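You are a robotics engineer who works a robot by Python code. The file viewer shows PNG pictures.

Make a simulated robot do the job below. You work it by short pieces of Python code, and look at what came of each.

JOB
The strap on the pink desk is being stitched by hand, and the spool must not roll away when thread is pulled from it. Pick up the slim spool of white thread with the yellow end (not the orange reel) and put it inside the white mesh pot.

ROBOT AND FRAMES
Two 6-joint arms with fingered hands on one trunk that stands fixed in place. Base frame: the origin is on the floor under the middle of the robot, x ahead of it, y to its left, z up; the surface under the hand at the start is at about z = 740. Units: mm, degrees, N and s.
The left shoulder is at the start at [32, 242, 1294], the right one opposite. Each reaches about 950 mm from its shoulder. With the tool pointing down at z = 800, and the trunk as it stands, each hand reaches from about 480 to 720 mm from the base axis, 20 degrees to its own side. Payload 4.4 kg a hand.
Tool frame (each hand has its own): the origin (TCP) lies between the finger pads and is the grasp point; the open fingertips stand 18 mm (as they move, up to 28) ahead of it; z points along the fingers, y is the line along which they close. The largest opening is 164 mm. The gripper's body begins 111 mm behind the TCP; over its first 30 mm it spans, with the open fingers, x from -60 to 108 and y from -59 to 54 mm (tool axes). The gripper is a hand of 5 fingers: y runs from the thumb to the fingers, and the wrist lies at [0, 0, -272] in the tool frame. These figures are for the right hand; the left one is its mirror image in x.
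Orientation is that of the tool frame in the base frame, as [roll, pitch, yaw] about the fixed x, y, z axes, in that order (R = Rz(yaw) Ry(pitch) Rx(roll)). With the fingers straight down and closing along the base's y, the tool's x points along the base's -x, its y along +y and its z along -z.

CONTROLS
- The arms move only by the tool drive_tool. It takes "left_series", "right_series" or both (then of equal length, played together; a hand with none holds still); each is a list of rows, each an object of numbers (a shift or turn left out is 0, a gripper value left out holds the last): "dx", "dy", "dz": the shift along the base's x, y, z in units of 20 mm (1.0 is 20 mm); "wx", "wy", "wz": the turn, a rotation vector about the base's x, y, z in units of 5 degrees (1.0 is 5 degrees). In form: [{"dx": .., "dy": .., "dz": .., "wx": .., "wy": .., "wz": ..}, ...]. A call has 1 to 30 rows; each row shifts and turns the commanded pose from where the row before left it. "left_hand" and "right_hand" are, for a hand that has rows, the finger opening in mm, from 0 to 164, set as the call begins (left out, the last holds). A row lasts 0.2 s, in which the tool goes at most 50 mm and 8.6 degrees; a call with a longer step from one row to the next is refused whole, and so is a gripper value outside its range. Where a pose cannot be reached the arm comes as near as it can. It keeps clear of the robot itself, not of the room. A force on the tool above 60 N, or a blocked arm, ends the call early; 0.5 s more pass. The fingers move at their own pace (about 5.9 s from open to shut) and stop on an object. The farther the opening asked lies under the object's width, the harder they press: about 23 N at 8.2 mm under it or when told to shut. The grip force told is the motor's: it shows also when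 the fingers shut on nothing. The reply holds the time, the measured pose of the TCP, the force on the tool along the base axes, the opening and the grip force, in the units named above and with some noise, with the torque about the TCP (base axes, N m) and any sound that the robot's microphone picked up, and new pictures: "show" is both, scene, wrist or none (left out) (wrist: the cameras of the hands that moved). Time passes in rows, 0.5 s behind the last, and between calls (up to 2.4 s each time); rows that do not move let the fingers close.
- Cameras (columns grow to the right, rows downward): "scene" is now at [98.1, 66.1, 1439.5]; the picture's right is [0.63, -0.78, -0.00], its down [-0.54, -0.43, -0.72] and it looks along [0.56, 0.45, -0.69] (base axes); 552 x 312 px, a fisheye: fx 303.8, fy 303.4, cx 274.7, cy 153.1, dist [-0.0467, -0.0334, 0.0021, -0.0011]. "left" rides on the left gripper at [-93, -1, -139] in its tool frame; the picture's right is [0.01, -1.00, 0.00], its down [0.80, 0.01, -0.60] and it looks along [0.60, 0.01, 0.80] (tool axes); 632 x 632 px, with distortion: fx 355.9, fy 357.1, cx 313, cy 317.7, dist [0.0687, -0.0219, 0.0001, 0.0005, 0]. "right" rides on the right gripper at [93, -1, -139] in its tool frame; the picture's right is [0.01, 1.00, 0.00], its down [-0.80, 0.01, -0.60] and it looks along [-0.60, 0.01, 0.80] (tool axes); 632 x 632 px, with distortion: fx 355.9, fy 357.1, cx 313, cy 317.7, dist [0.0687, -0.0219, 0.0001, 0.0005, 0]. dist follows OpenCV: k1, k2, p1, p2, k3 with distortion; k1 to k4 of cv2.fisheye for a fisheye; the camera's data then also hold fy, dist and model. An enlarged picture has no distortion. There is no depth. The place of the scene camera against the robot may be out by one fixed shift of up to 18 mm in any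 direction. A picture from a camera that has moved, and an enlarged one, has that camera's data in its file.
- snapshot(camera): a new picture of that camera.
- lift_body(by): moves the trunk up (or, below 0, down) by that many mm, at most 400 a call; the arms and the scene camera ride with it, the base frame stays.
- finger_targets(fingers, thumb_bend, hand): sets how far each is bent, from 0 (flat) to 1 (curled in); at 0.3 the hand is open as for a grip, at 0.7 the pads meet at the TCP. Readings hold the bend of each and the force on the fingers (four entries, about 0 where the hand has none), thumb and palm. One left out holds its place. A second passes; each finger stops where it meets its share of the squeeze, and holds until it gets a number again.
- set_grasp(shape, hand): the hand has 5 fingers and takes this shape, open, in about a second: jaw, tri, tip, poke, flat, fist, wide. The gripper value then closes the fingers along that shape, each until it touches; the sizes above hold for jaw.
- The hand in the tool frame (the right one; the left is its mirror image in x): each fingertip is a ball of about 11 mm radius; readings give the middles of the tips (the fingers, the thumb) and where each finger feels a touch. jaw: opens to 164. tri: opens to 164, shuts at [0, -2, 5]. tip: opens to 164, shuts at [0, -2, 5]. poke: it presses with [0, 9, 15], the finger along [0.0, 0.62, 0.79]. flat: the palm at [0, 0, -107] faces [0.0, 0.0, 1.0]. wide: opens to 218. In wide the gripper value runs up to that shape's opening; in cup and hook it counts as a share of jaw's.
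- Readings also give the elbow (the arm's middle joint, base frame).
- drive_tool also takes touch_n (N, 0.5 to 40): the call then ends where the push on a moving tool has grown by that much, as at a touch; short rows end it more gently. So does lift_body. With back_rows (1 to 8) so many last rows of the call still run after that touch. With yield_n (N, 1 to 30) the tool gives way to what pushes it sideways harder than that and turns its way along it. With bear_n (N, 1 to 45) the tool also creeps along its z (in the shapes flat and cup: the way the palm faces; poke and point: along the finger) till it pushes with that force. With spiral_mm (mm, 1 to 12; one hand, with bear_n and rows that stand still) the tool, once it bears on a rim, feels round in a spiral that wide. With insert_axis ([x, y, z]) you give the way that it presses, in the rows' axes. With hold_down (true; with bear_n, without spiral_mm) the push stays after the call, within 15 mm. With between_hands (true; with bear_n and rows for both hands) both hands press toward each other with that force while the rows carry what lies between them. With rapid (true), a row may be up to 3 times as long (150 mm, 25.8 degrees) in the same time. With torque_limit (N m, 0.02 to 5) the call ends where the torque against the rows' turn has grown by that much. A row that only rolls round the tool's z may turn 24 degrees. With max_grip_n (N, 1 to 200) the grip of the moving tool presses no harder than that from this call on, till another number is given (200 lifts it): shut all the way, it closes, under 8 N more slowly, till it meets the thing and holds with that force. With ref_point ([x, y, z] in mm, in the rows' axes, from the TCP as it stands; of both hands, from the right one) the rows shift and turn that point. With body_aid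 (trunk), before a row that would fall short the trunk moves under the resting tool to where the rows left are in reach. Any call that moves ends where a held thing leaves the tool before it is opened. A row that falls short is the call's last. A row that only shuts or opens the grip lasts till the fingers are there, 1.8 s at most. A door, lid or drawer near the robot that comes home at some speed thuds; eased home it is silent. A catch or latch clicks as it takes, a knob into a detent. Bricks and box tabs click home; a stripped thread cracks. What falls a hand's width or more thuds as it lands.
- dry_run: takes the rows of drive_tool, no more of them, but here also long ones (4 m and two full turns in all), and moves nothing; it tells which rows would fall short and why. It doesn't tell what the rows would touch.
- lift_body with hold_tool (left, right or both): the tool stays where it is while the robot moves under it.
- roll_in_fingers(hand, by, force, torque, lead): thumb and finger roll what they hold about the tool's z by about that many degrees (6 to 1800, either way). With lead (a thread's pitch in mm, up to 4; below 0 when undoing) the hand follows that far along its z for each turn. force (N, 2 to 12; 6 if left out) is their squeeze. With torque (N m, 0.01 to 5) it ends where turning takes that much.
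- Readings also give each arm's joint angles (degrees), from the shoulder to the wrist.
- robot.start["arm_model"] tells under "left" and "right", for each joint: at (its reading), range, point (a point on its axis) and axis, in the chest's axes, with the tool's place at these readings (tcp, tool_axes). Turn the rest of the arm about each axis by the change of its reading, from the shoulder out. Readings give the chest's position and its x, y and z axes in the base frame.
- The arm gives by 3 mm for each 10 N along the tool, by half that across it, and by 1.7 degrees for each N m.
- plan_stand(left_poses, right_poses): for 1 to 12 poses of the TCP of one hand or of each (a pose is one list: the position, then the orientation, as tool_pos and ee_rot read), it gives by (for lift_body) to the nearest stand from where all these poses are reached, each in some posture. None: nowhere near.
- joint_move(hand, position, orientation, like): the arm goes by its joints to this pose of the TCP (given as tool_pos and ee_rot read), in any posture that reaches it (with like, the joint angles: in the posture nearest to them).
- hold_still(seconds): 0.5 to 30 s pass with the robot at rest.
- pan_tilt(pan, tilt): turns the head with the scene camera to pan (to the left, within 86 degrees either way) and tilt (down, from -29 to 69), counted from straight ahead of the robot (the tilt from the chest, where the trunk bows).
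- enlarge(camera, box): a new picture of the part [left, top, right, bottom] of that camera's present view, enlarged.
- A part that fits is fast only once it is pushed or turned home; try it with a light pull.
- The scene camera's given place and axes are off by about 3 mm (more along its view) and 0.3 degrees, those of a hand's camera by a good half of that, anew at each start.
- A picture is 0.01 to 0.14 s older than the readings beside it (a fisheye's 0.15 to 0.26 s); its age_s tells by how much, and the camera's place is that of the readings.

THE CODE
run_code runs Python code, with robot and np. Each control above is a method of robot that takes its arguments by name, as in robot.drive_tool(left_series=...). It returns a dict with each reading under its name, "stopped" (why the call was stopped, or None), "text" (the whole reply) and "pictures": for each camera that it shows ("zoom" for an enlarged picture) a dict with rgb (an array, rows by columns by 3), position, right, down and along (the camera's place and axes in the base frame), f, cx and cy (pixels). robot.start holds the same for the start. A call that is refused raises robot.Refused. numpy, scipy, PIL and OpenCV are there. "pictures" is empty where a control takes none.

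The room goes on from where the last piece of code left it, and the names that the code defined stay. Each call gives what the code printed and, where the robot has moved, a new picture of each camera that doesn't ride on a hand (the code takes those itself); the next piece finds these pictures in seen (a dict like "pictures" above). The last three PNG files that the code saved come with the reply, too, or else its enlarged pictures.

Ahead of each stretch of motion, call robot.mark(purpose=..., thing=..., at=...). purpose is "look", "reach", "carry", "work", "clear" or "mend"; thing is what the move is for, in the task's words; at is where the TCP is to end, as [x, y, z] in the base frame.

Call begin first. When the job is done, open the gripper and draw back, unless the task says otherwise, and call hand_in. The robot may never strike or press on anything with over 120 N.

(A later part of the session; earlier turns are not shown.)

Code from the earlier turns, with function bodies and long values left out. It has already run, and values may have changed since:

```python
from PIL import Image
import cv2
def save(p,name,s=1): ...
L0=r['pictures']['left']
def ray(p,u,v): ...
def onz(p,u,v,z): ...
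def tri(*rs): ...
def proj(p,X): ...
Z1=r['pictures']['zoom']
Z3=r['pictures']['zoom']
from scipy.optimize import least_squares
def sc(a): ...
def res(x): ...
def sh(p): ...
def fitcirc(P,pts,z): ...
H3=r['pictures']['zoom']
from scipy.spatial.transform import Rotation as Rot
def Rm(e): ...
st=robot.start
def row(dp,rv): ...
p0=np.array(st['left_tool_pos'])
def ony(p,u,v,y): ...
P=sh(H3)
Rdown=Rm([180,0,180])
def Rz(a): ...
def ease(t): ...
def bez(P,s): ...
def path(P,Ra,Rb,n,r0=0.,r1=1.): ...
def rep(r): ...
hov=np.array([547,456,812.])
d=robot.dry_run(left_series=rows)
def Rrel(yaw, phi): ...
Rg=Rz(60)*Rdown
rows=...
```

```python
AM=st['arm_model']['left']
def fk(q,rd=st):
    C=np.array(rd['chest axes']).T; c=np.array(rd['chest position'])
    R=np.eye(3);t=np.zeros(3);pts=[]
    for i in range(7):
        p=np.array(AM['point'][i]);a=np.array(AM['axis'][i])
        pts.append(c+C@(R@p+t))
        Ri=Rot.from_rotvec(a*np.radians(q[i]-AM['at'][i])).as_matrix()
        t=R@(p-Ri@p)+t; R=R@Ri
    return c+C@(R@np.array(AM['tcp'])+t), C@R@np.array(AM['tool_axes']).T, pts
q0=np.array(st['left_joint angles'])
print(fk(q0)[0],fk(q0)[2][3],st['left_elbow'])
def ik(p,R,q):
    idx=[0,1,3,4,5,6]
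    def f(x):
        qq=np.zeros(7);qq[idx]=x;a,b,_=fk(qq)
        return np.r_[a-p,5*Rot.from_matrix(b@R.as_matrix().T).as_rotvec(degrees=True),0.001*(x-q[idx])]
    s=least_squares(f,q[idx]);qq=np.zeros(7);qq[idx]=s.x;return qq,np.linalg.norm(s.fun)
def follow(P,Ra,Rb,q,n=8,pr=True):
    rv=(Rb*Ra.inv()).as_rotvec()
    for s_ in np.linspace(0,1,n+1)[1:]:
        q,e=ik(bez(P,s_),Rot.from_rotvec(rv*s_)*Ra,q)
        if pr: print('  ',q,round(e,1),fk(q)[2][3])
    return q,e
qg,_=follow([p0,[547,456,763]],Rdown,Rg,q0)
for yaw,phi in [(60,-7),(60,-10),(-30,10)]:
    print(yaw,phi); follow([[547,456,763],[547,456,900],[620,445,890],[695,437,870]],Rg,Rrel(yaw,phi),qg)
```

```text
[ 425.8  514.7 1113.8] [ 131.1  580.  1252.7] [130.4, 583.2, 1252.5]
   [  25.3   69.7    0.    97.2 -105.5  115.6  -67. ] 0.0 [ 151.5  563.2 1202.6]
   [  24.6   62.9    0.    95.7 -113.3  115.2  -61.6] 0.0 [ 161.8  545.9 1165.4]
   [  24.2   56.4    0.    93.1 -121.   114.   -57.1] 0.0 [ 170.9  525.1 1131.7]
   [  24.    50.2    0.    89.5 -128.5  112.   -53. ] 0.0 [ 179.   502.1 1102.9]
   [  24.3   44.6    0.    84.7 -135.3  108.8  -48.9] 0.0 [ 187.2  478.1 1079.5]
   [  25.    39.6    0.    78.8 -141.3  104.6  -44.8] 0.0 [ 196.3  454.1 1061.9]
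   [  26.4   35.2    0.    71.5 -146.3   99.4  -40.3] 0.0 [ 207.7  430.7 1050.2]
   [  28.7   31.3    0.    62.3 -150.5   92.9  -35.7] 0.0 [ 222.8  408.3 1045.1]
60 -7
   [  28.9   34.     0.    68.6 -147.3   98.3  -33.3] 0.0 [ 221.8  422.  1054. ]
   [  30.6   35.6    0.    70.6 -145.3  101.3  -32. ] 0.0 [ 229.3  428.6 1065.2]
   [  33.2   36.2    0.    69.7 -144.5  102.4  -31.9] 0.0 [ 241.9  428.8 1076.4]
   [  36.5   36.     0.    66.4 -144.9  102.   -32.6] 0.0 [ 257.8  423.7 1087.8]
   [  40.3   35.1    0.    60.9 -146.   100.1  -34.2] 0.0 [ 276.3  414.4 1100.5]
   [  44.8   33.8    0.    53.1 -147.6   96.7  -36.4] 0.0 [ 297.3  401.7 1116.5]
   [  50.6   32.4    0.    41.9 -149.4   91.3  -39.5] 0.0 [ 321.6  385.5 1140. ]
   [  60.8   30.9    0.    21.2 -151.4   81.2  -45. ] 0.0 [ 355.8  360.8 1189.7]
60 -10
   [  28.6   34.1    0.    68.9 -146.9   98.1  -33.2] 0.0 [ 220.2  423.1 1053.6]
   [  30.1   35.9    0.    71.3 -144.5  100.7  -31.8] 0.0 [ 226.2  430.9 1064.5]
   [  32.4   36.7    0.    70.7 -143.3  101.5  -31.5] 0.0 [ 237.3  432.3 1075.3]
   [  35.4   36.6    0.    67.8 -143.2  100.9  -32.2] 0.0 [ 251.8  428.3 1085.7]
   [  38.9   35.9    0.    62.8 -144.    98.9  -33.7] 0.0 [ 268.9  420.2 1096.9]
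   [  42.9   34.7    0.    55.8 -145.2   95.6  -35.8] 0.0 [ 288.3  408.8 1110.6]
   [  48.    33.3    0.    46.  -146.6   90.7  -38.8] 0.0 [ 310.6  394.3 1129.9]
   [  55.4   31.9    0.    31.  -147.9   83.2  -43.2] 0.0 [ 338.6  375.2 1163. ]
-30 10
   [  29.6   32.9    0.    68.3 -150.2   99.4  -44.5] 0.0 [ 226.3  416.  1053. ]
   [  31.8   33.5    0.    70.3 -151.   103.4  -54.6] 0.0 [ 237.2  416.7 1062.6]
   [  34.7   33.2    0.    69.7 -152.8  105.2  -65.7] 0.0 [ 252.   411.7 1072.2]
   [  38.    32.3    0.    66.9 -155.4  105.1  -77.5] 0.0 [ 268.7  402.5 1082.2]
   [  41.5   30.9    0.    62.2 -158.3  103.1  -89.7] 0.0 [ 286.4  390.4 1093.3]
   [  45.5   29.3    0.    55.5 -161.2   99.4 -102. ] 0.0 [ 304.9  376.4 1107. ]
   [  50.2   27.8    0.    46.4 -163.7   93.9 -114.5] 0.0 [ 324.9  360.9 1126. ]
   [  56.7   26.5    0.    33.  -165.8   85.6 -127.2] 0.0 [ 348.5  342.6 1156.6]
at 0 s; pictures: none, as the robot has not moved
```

```python
rows=path([p0,[500,475,950],hov],Rm(st['left_ee_rot']),Rg,20,0,0.9)
d=robot.dry_run(left_series=rows); print(d['text'])
if d['text'].startswith('every row'):
    robot.mark(purpose='reach',thing='slim spool of white thread with the yellow end',at=[547,456,763])
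    r=robot.drive_tool(left_series=rows,left_hand=40,show='wrist'); print(r['text'])
    L1=r['pictures']['left']; save(L1,'l1.png',1.5)
```

```text
every row is in reach
left fingertips at the last pose, as now bent (base frame): [[486.0, 539.0, 808.0], [471.0, 513.0, 808.0], [457.0, 489.0, 808.0], [443.0, 464.0, 808.0], [629.0, 406.0, 811.0]]
time_s: 5.0
left_tool_pos: [545.1, 454.3, 814.0]
left_ee_rot: [179.8, 0.3, -120.2]
left_ft_force: [0.0, -0.5, -0.9]
left_wrist_torque: [0.01, 0.0, 0.0]
left_finger_gap: 40.1
left_gripper_force: 0.0
left_shape: jaw
left_bend: [0.61, 0.6]
left_finger forces: [0.0, 0.0, 0.0, 0.1, 0.0, 0.0]
left_fingertips: [[-42.7, 30.3, 6.0], [-14.2, 31.3, 6.2], [14.1, 30.9, 5.5], [43.4, 30.8, 5.9], [-0.1, -33.9, 3.5]]
left_joint angles: [27.4, 34.3, 0.0, 73.6, -147.5, 101.6, -31.5]
left_elbow: [214.0, 427.7, 1048.8]
right_tool_pos: [650.2, 16.3, 1066.0]
right_ee_rot: [-179.8, -0.2, 179.9]
right_ft_force: [0.1, -0.4, -0.5]
right_wrist_torque: [0.04, -0.03, 0.02]
right_finger_gap: 164.0
right_gripper_force: 0.1
right_shape: jaw
right_bend: [0.3, 0.3]
right_finger forces: [0.0, 0.0, 0.0, 0.1, 0.1, 0.0]
right_fingertips: [[42.9, 92.6, 7.3], [14.0, 93.3, 6.9], [-13.7, 92.2, 7.0], [-43.0, 93.0, 6.6], [0.0, -95.6, 3.7]]
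right_joint angles: [77.1, -5.0, 0.0, 46.4, 12.1, -116.6, -62.2]
right_elbow: [368.4, -124.9, 1221.9]
left joints allow a turn about the tool's z of: [140.0, -200.0]
trunk travel left (down, up): [-544.0, 197.0]
chest position: [11.9, 5.3, 1290.6]
chest axes: [[0.9998, -0.0001, -0.0183], [0.0, 1.0, -0.0032], [0.0183, 0.0032, 0.9998]]
head pan, tilt: [38.9, 43.4]
at 5 s; pictures: scene, l1.png
```

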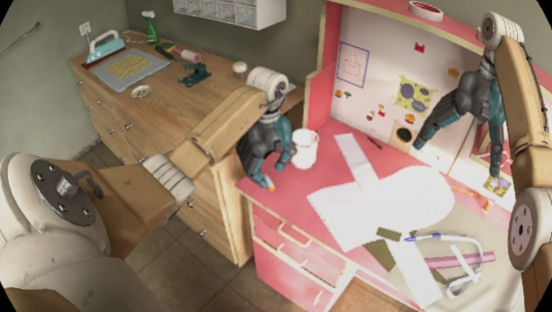

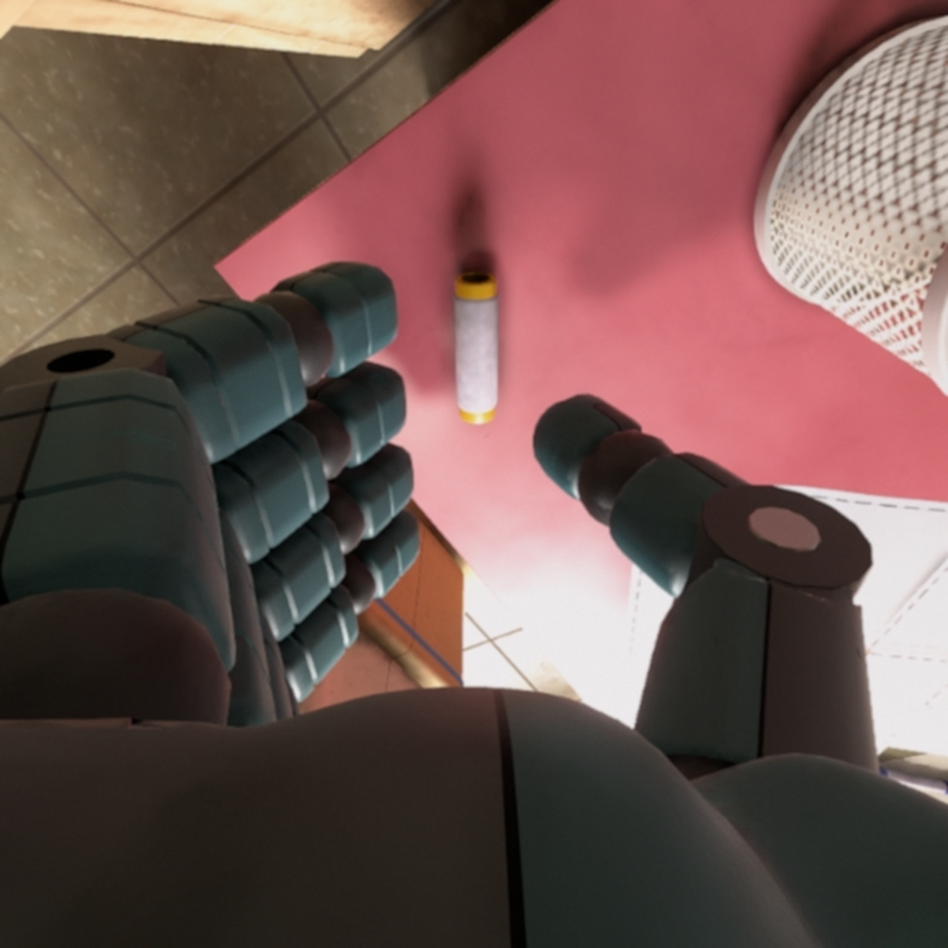

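```python
r1=robot.snapshot(camera='left'); L1=r1['pictures']['left']; rep(r1)
print({k:v for k,v in L1.items() if k!='rgb'})
rr=r1 if 'left_tool_pos' in r1 else r
print('cam in tool',Rm(rr['left_ee_rot']).inv().apply(L1['position']-np.array(rr['left_tool_pos'])))
A=robot.enlarge(camera='left',box=[245,160,395,310])['pictures']['zoom']; save(A,'a.png',1.5)
B=robot.enlarge(camera='left',box=[352,0,632,280])['pictures']['zoom']; save(B,'b.png',1.5)
C=robot.enlarge(camera='scene',box=[225,105,330,210])['pictures']['zoom']; save(C,'c.png',1.5)
print('corner',tri(ray(L1,*sc((215,267))),ray(Z3,75,445)))
```

```text
stopped None
time_s None
left_tool_pos None
left_ee_rot None
left_ft_force None
left_finger_gap None
left_gripper_force None
left_bend None
left_finger forces None
left_fingertips None
left_joint angles None
{'position': array([593.5, 533.1, 954.5]), 'right': array([ 0.9, -0.5, -0. ]), 'down': array([-0.4, -0.7,  0.6]), 'along': array([-0.3, -0.5, -0.8]), 'f': 355.9, 'cx': 313.0, 'cy': 317.7, 'fy': 357.1, 'dist': array([ 0.1, -0. ,  0. ,  0. ,  0. ]), 'model': 'radial', 'age_s': 0.109}
cam in tool [ -93.2   -1.7 -140. ]
corner (array([477.9, 533.2, 738.9]), [np.float64(1.0010170519533945), np.float64(1.0010170519532726)])
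at 5 s; pictures: a.png, b.png, c.png
```

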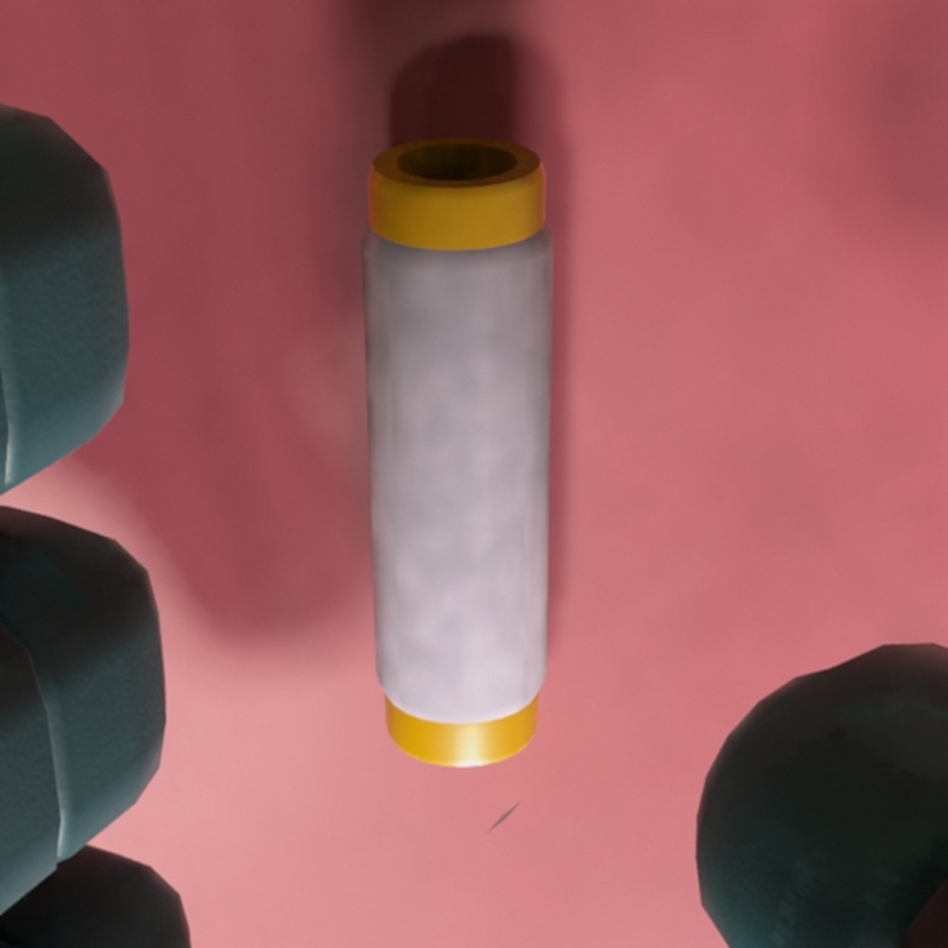

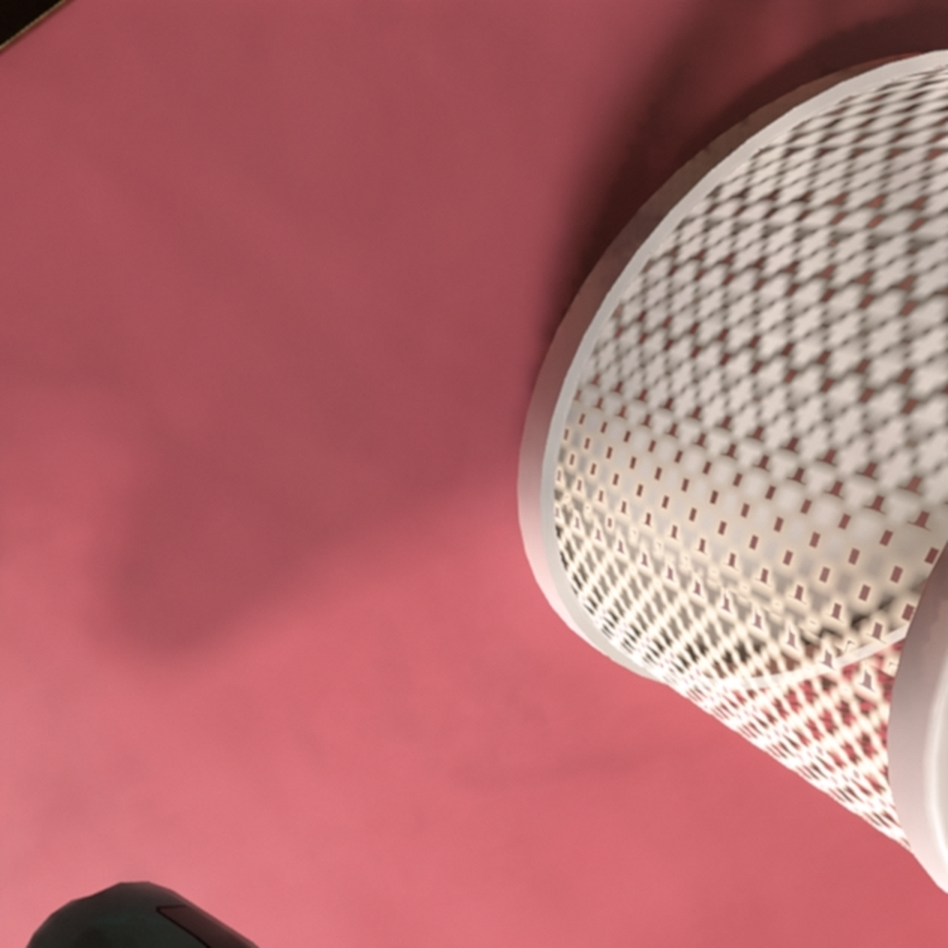

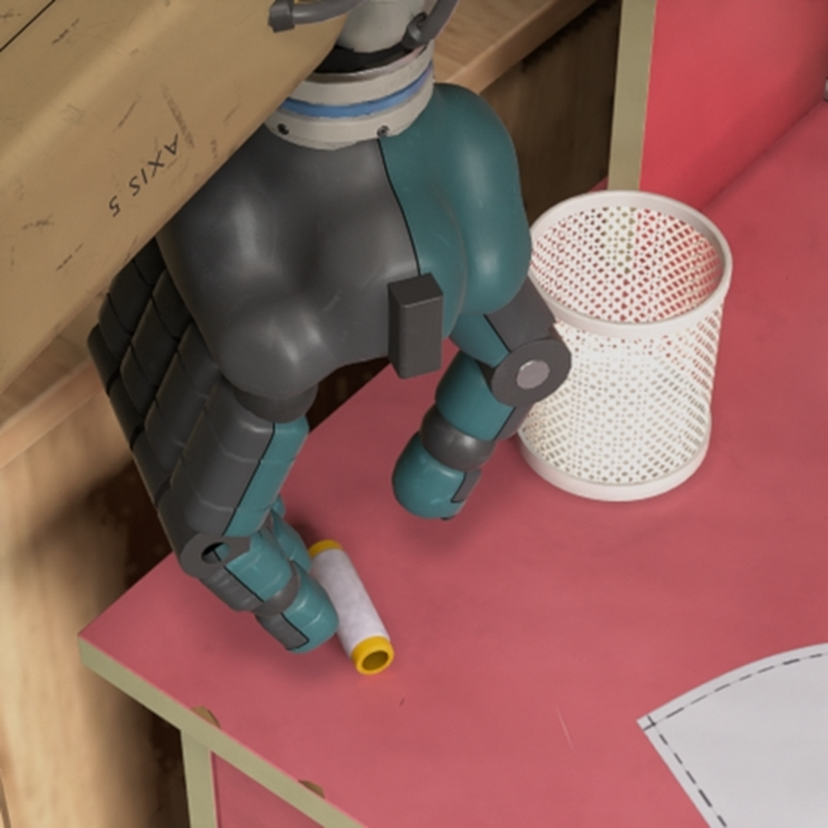

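```python
print('scratch',tri(ray(A,*sc((504,817))),ray(Z3,586,170)), tri(ray(A,*sc((504,817))),ray(sh(Z1),313.5,348)))
print('far end',tri(ray(A,*sc((457,163))),ray(sh(Z1),243.5,219)))
print('near end',tri(ray(A,*sc((461.5,724))),ray(sh(Z1),289,310)),tri(ray(A,*sc((461.5,724))),ray(Z3,524,144)))
for z in (746,748,750):
    a=onz(A,*sc((457,163)),z); b=onz(A,*sc((461.5,724)),z)
    print(z,a,b,(a+b)/2,np.linalg.norm(a-b),np.degrees(np.arctan2(*(a-b)[[1,0]])),np.linalg.norm(onz(A,*sc((370,450)),z)-onz(A,*sc((550,450)),z)))
bp=[sc(p) for p in [(840,70),(770,102),(690,166),(610,250),(560,325),(528,410),(518,490),(528,560),(560,615)]]
for z in (738,740,742): print(z,fitcirc(B,bp,z))
tips=Rm(r['left_ee_rot']).apply(np.array(r['left_fingertips']))+np.array(r['left_tool_pos']); print(tips)
def ov(P,name,pts,rad,s=1.5):
    im=cv2.resize(P['rgb'],None,fx=s,fy=s,interpolation=cv2.INTER_CUBIC).copy()
    for X,(u,v),ra in zip(pts,proj(P,pts),rad):
        cv2.circle(im,(int(u*s),int(v*s)),int(s*P['f']*ra/np.linalg.norm(X-P['position'])),(255,255,0),1)
    Image.fromarray(im).save(name)
ov(L1,'o1.png',tips,[11]*4+[14]); ov(sh(C),'o2.png',tips,[11]*4+[14])
```

```text
scratch (array([530.8, 415.8, 742.4]), [np.float64(0.9391620147509819), np.float64(0.9391620147511058)]) (array([529.5, 414.6, 739.5]), [np.float64(1.556290800225884), np.float64(1.5562908002258302)])
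far end (array([562.4, 480.8, 745.8]), [np.float64(1.5037996092551424), np.float64(1.503799609254999)])
near end (array([533.8, 431.4, 747.6]), [np.float64(1.544906114018312), np.float64(1.5449061140182296)]) (array([535.2, 432. , 750.3]), [np.float64(0.5893839566775175), np.float64(0.5893839566774883)])
746 [563.4 479.8 746. ] [534.4 429.5 746. ] [548.9 454.6 746. ] 58.04742657630394 59.986537702233996 17.577009856167045
748 [563.7 480.3 748. ] [535.  430.5 748. ] [549.4 455.4 748. ] 57.49061672904916 59.98653770223405 17.408405445076763
750 [564.  480.8 750. ] [535.5 431.5 750. ] [549.8 456.1 750. ] 56.933806881794496 59.98653770223388 17.239801033986385
738 (array([699.8, 432.6,  41.9]), np.float64(0.5026248480176392))
740 (array([698.8, 433.5,  41.5]), np.float64(0.497981662270675))
742 (array([697.8, 434.5,  41.1]), np.float64(0.49333847651178075))
[[540.4 506.5 808.3]
 [525.2 482.4 808. ]
 [511.3 457.7 808.5]
 [496.6 432.3 808. ]
 [574.4 437.4 810.4]]
at 5 s; pictures: o1.png, o2.png
```

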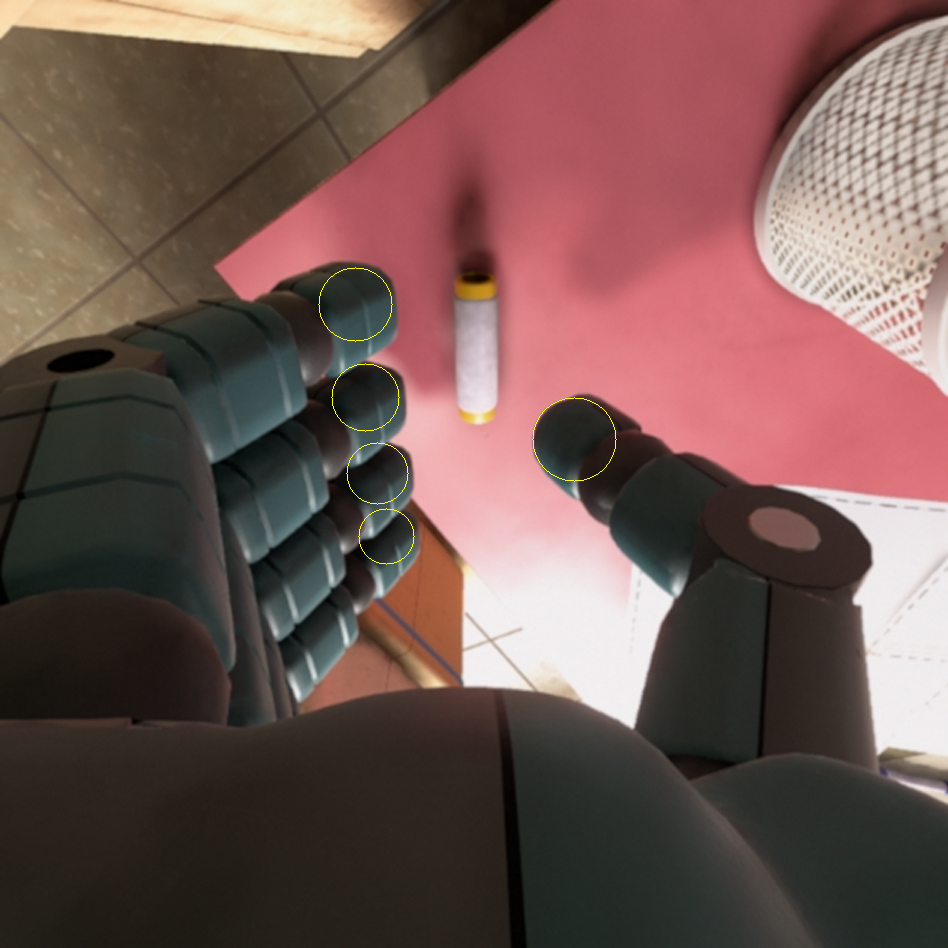

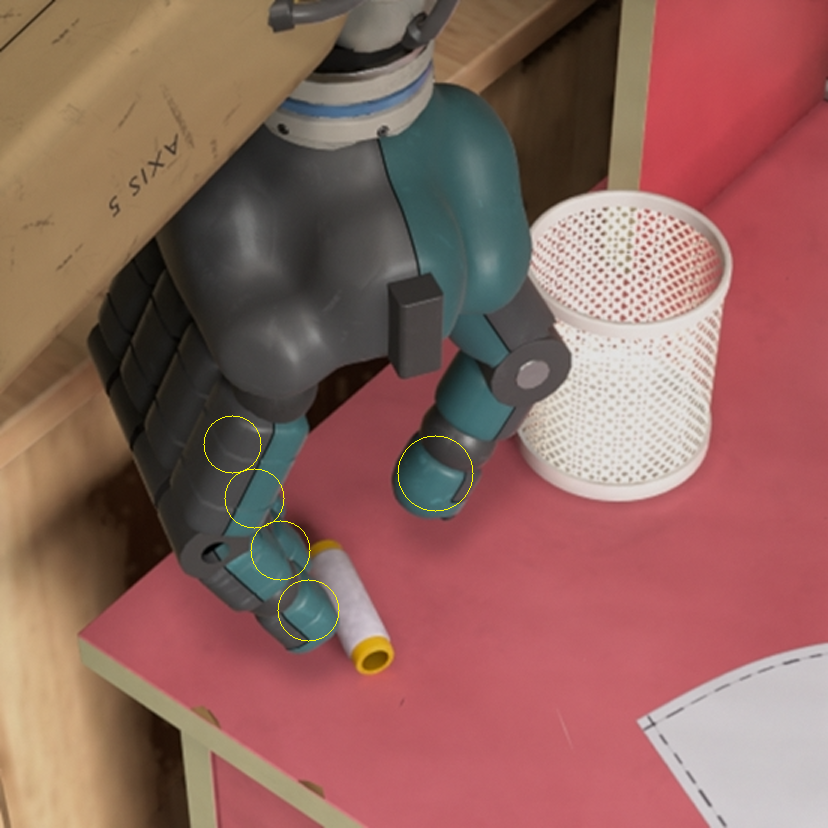

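```python
robot.mark(purpose='reach',thing='slim spool of white thread with the yellow end',at=[548.3,455.7,758])
dzs=[3,5,5,5,5,5,5,5,5,4,3,2,1.5,1,1,1]
rows=[{k:float(v) for k,v in row([2.8/8*(i<8),1.4/8*(i<8),-z],[0,0,0]).items()} for i,z in enumerate(dzs)]
print(sum(dzs))
r=robot.drive_tool(left_series=rows,touch_n=3,show='wrist'); print(r['text'].split('right_tool_pos')[0]); print(r['stopped'])
L2=r['pictures']['left']; save(L2,'l2.png',1.5)
A2=robot.enlarge(camera='left',box=[215,180,415,380])['pictures']['zoom']; save(A2,'a2.png',1.5)
C2=robot.enlarge(camera='scene',box=[235,145,305,215])['pictures']['zoom']; save(C2,'c2.png',1.5)
```

```text
56.5
time_s: 8.9
left_tool_pos: [548.1, 456.6, 760.3]
left_ee_rot: [179.8, 0.4, -120.1]
left_ft_force: [0.3, 0.6, 1.0]
left_wrist_torque: [-0.06, -0.06, 0.03]
left_finger_gap: 40.1
left_gripper_force: 0.2
left_shape: jaw
left_bend: [0.61, 0.6]
left_finger forces: [0.0, 0.0, 0.0, 0.1, 1.5, 0.0]
left_fingertips: [[-42.7, 30.3, 6.0], [-14.2, 31.3, 6.2], [14.1, 30.9, 5.5], [43.4, 30.8, 5.9], [-0.1, -33.9, 3.5]]
left_touch: [-, -, -, -, [4.7, -37.0, 20.4]]
left_joint angles: [27.4, 31.3, 0.0, 65.3, -150.7, 93.9, -34.8]
left_elbow: [215.5, 409.9, 1040.7]

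stopped in row 16 (left hand): the force on the tool changed by as much as was asked; the commanded pose now lies on the row's line, as far along as the tool got
at 9 s; pictures: scene, l2.png, a2.png, c2.png
```

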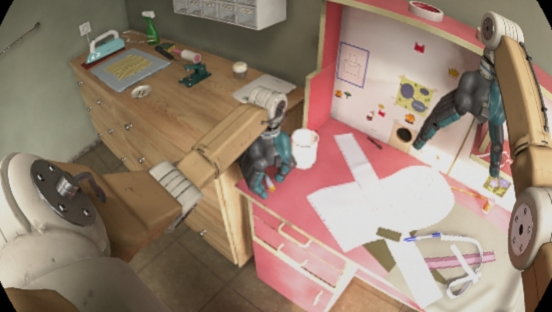

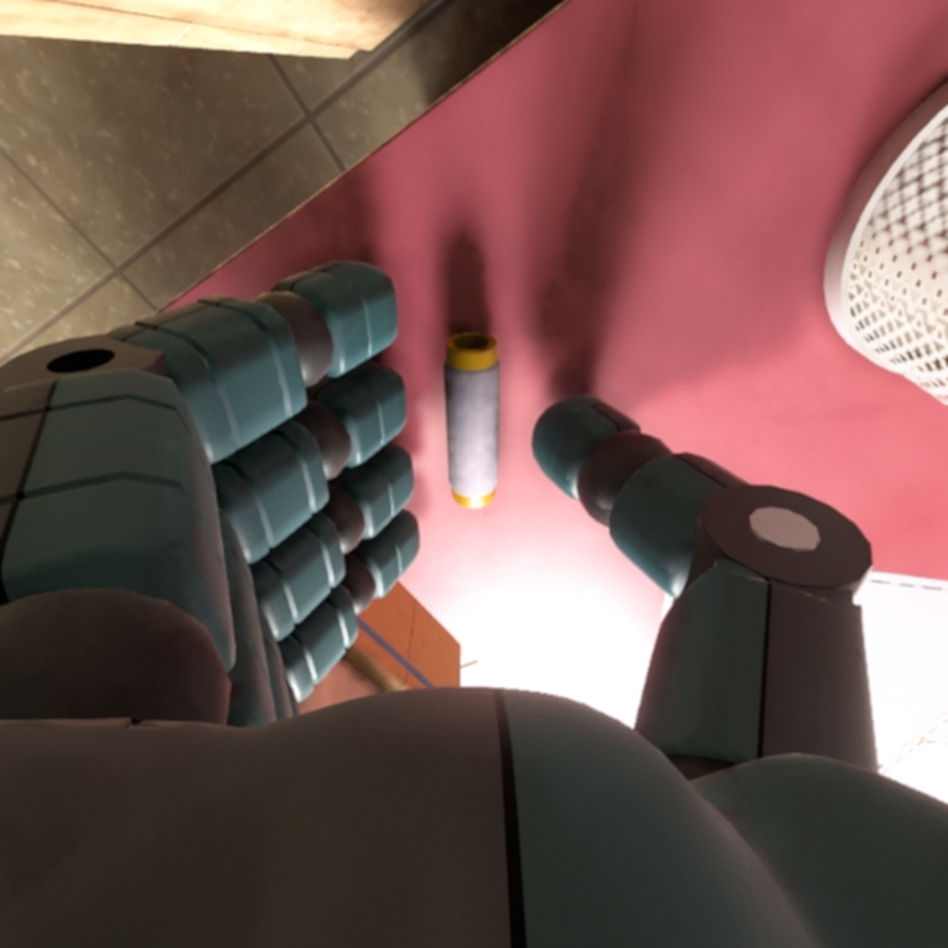

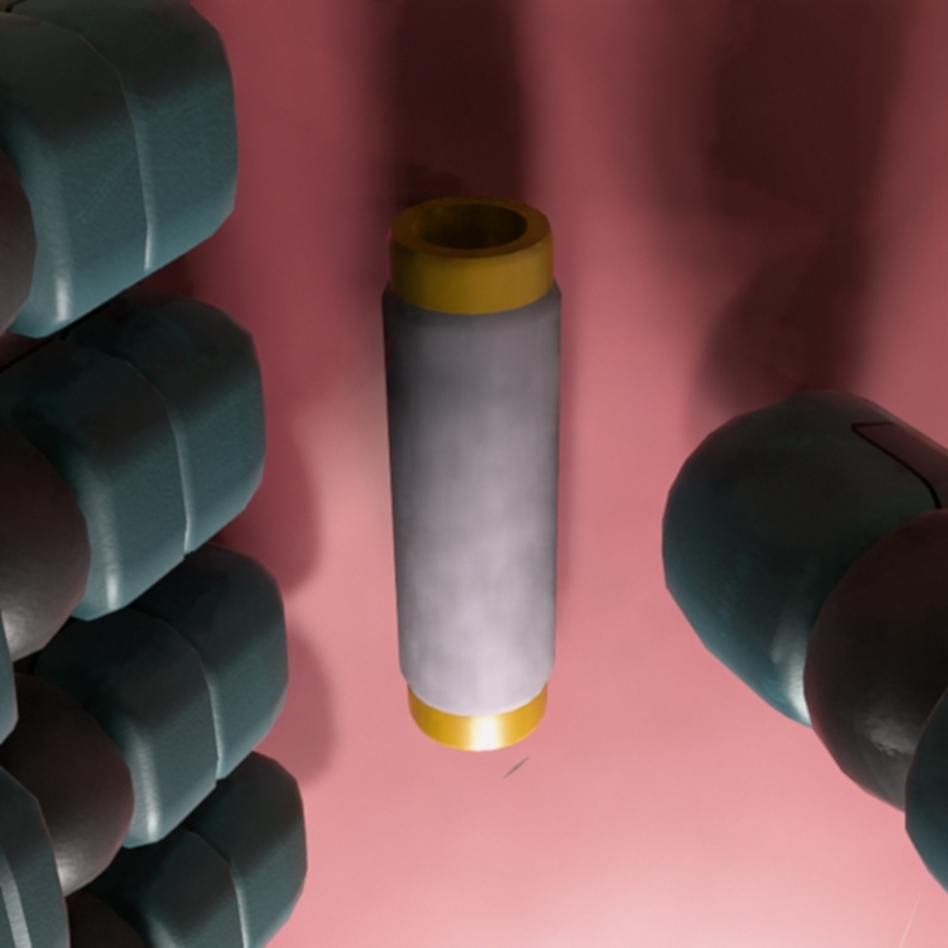

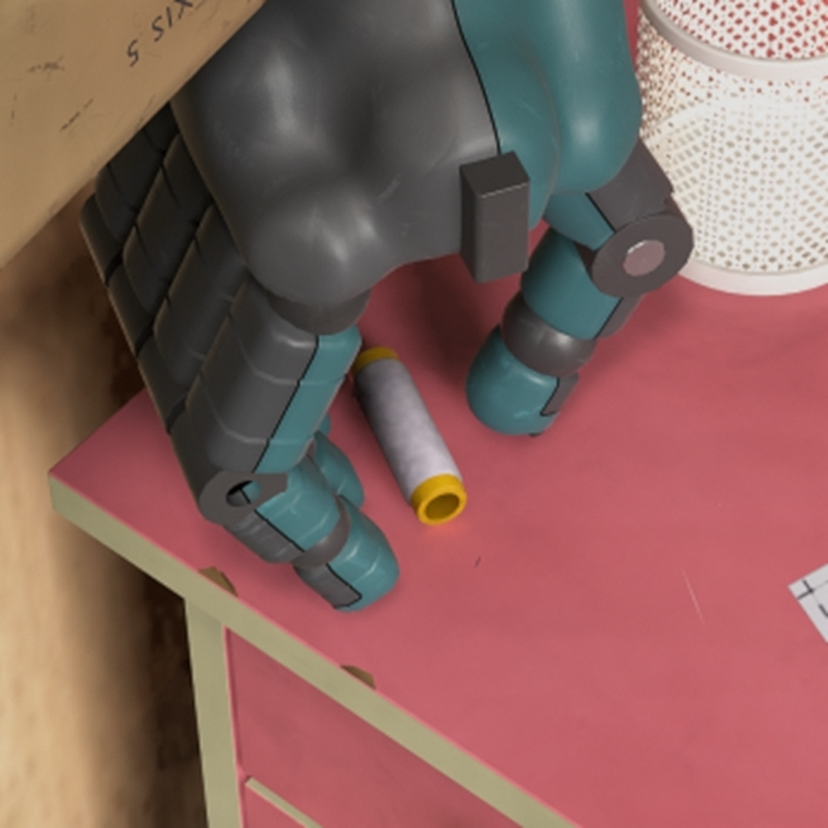

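```python
robot.mark(purpose='reach',thing='slim spool of white thread with the yellow end',at=[548.1,456.6,760.3])
r=robot.drive_tool(left_series=[{'dx':0.0}],left_hand=0,max_grip_n=10,show='wrist'); print(r['text'].split('right_tool_pos')[0]); print(r['stopped'])
A3=robot.enlarge(camera='left',box=[215,180,415,380])['pictures']['zoom']; save(A3,'a3.png',1.5)
C3=robot.enlarge(camera='scene',box=[235,145,305,215])['pictures']['zoom']; save(C3,'c3.png',1.5)
```

```text
time_s: 11.8
left_tool_pos: [548.1, 456.4, 760.5]
left_ee_rot: [179.8, 0.1, -120.2]
left_ft_force: [0.7, 0.1, 2.5]
left_mean force: [-0.05, 0.07, 2.11]
left_wrist_torque: [-0.04, -0.03, 0.02]
left_finger_gap: 11.9
left_gripper_force: 5.0
left_shape: jaw
left_bend: [0.69, 0.65]
left_finger forces: [0.0, 2.0, 1.9, 0.0, 5.4, 0.0]
left_fingertips: [[-42.8, 12.7, 6.2], [-14.4, 12.8, 6.6], [13.5, 13.5, 6.0], [42.4, 13.2, 5.5], [0.5, -23.1, 3.4]]
left_touch: [-, [-14.2, 4.3, 10.1], [14.2, 3.2, 8.8], -, [1.8, -17.0, 13.7]]
left_joint angles: [27.4, 31.3, 0.0, 65.3, -150.7, 93.9, -34.8]
left_elbow: [215.5, 409.9, 1040.7]

None
at 12 s; pictures: scene, a3.png, c3.png
```

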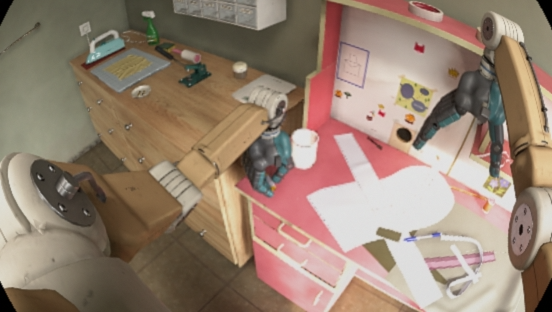

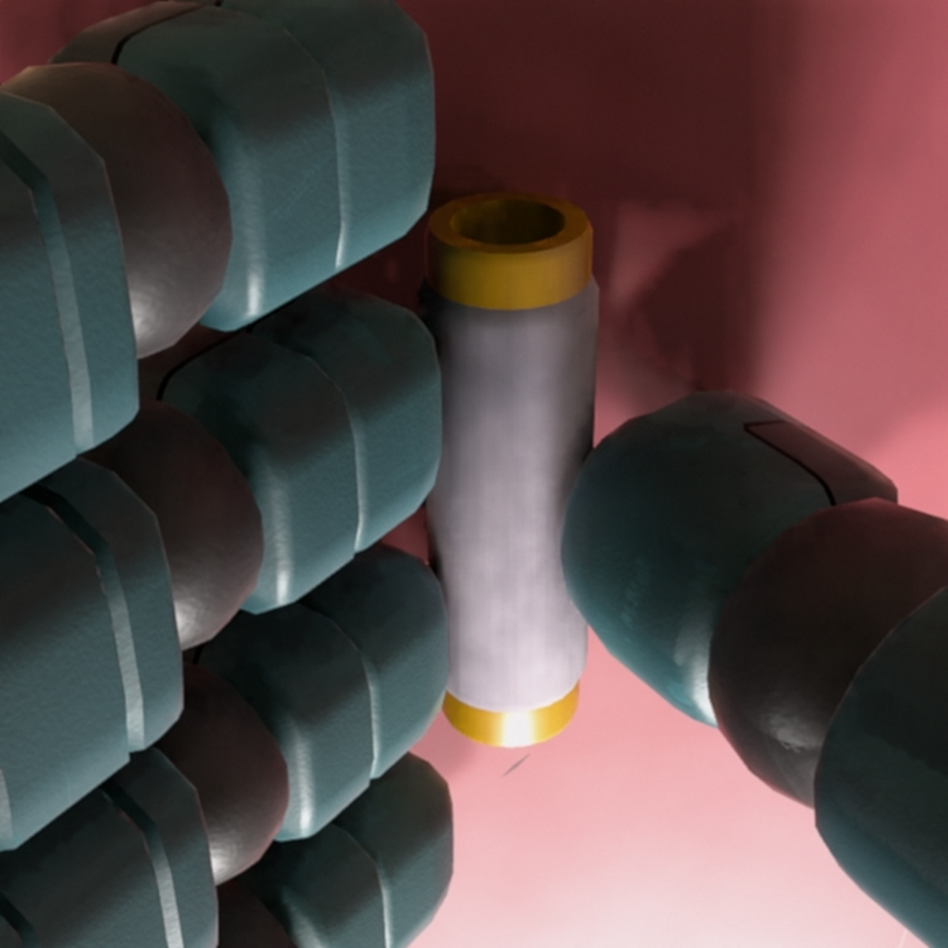

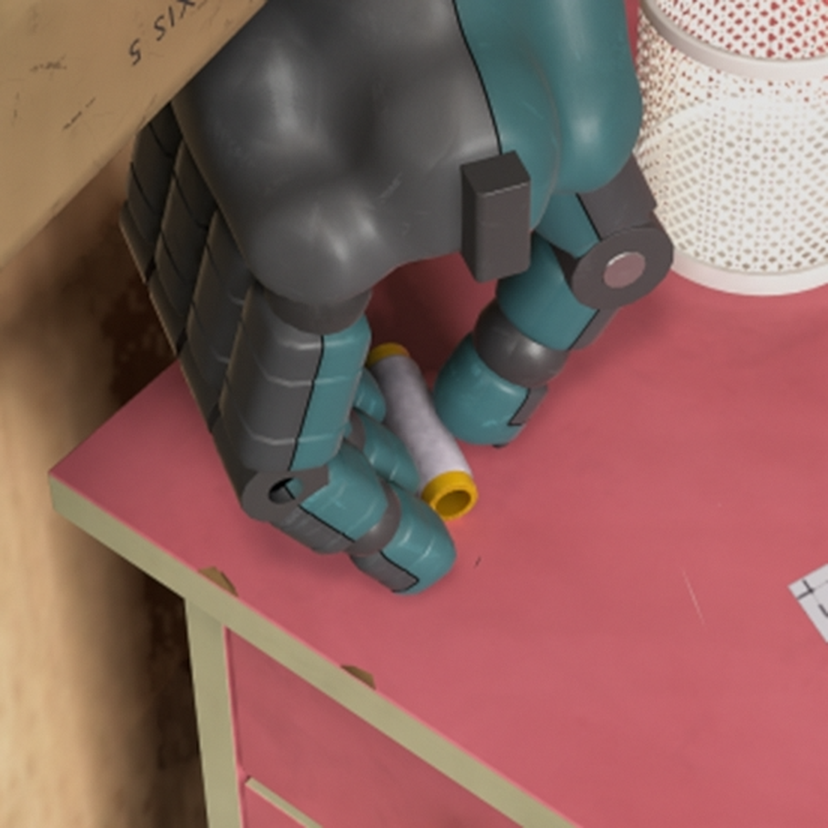

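```python
robot.mark(purpose='carry',thing='slim spool of white thread with the yellow end',at=[692.6,437.8,858])
rows=[{'dz':z/20} for z in (1,2,4,6,7)]
r=robot.drive_tool(left_series=rows,show='wrist'); print(r['text'].split('right_tool_pos')[0]); print(r['stopped'])
A4=robot.enlarge(camera='left',box=[215,180,415,380])['pictures']['zoom']; save(A4,'a4.png',1.5)
C4=robot.enlarge(camera='scene',box=[235,145,305,215])['pictures']['zoom']; save(C4,'c4.png',1.5)
pc=np.array(r['left_tool_pos']); Rr=Rrel(60,-9)
PP=[pc,pc+[0,0,95],[605,449,892],[692.6,437.8,870]]
rows_c=path(PP,Rm(r['left_ee_rot']),Rr,12,0.1,0.9)
print(robot.dry_run(left_series=rows_c+[{'dz':-0.6}])['text'])
rv=(Rr*Rg.inv()).as_rotvec()
for t in np.linspace(0,1,13):
    p=bez(PP,ease(t)); R=Rot.from_rotvec(rv*ease(np.clip((t-.1)/.8,0,1)))*Rg
    T=R.apply(np.array(r['left_fingertips']+[[0,-60,-45]]))+p
    dr=np.maximum(np.linalg.norm(T[:,:2]-[697.4,435],axis=1)-41.5,0); dz=np.maximum(T[:,2]-835,0)
    print(p,(np.hypot(dr,dz)-[13,13,13,13,17,20]).min().round(1))
```

```text
time_s: 13.3
left_tool_pos: [548.2, 456.6, 781.1]
left_ee_rot: [179.6, 0.3, -120.1]
left_ft_force: [0.1, -0.7, 0.1]
left_wrist_torque: [-0.01, -0.05, 0.01]
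left_finger_gap: 11.9
left_gripper_force: 4.5
left_shape: jaw
left_bend: [0.69, 0.65]
left_finger forces: [0.0, 1.8, 1.7, 0.0, 3.5, 0.1]
left_fingertips: [[-42.8, 12.7, 6.2], [-14.4, 12.8, 6.6], [13.5, 13.5, 6.0], [42.4, 13.2, 5.5], [0.5, -23.1, 3.4]]
left_touch: [-, [-14.2, 4.1, 10.7], [14.7, 3.8, 9.5], -, [0.0, -12.7, 9.2]]
left_joint angles: [27.3, 32.5, 0.0, 68.6, -149.6, 96.9, -33.6]
left_elbow: [214.8, 417.8, 1041.4]

None
every row is in reach
left fingertips at the last pose, as now bent (base frame): [[703.0, 481.0, 849.0], [688.0, 456.0, 849.0], [674.0, 431.0, 849.0], [660.0, 406.0, 849.0], [712.0, 425.0, 858.0]]
[548.2 456.6 781.1] 36.1
[548.3 456.6 786.6] 36.0
[549.1 456.5 800.9] 36.4
[552.3 456.1 820. ] 41.0
[559.2 455.1 839.8] 49.5
[570.9 453.6 856.9] 51.2
[587.6 451.4 869.4] 41.6
[608.2 448.7 876.5] 32.1
[631.1 445.7 878.8] 26.5
[653.9 442.8 877.4] 23.0
[673.7 440.2 874.2] 17.8
[687.5 438.5 871.3] 14.7
[692.6 437.8 870. ] 13.5
at 13 s; pictures: scene, a4.png, c4.png
```

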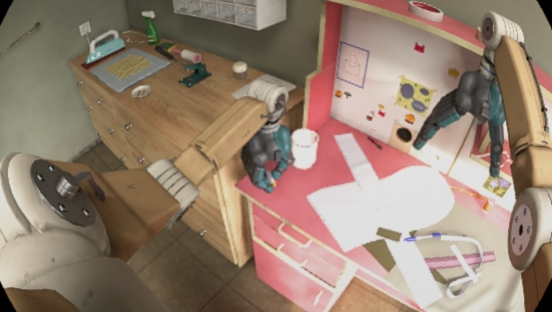

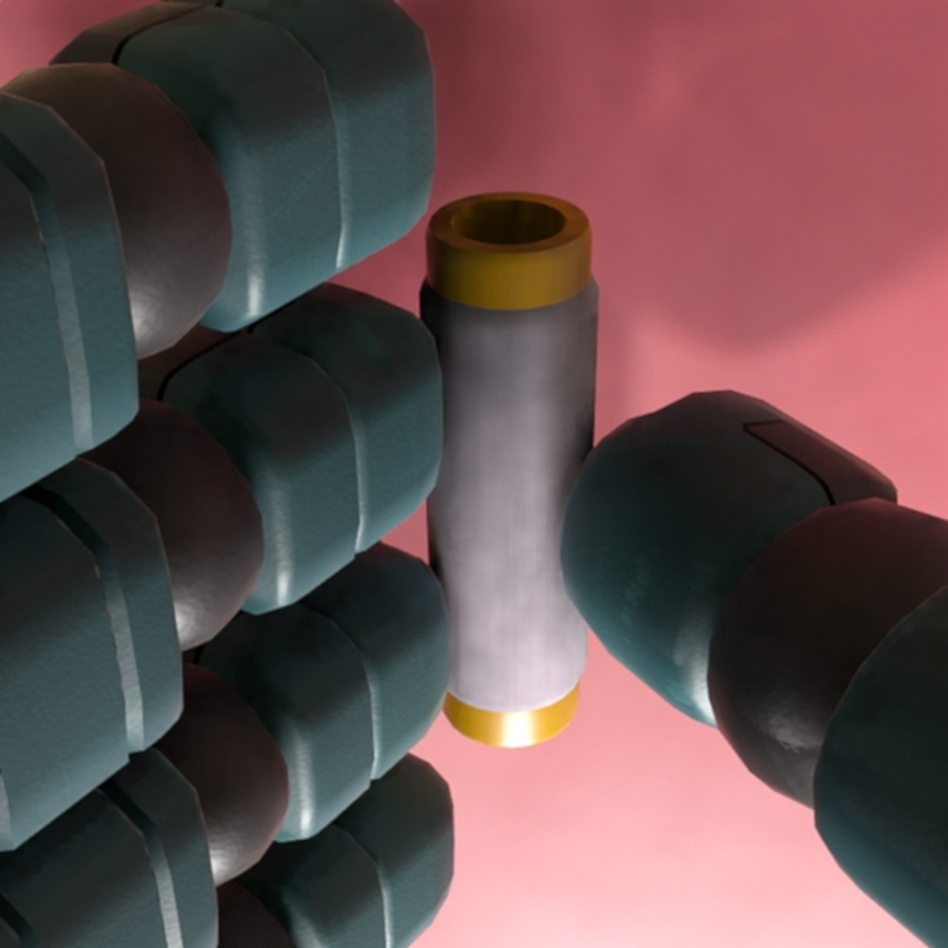

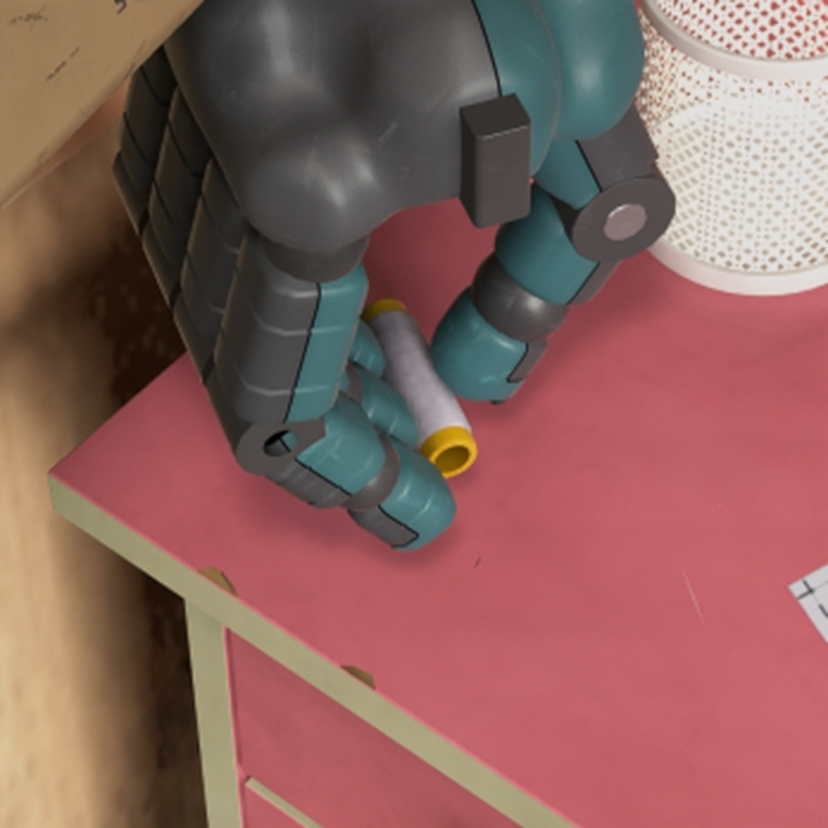

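```python
robot.mark(purpose='carry',thing='slim spool of white thread with the yellow end',at=[692.6,437.8,858])
r=robot.drive_tool(left_series=rows_c,show='wrist'); print(r['text'].split('right_tool_pos')[0]); print(r['stopped'])
A5=robot.enlarge(camera='left',box=[185,130,465,410])['pictures']['zoom']; save(A5,'a5.png',1.5)
C5=robot.enlarge(camera='scene',box=[268,102,338,172])['pictures']['zoom']; save(C5,'c5.png',1.5)
```

```text
time_s: 16.0
left_tool_pos: [692.5, 437.4, 868.0]
left_ee_rot: [-170.9, -0.5, -120.1]
left_ft_force: [-0.3, -0.2, 0.0]
left_wrist_torque: [0.01, 0.02, 0.02]
left_finger_gap: 11.9
left_gripper_force: 4.6
left_shape: jaw
left_bend: [0.69, 0.65]
left_finger forces: [0.0, 1.8, 1.9, 0.0, 3.5, 0.0]
left_fingertips: [[-42.8, 12.7, 6.2], [-14.4, 12.8, 6.6], [13.5, 13.5, 6.0], [42.4, 13.2, 5.5], [0.5, -23.1, 3.4]]
left_touch: [-, [-13.9, 4.1, 10.1], [14.1, 4.8, 8.4], -, [0.2, -13.1, 9.0]]
left_joint angles: [52.2, 32.4, 0.0, 38.5, -147.5, 87.3, -40.9]
left_elbow: [325.6, 380.6, 1148.1]

None
at 16 s; pictures: scene, a5.png, c5.png
```

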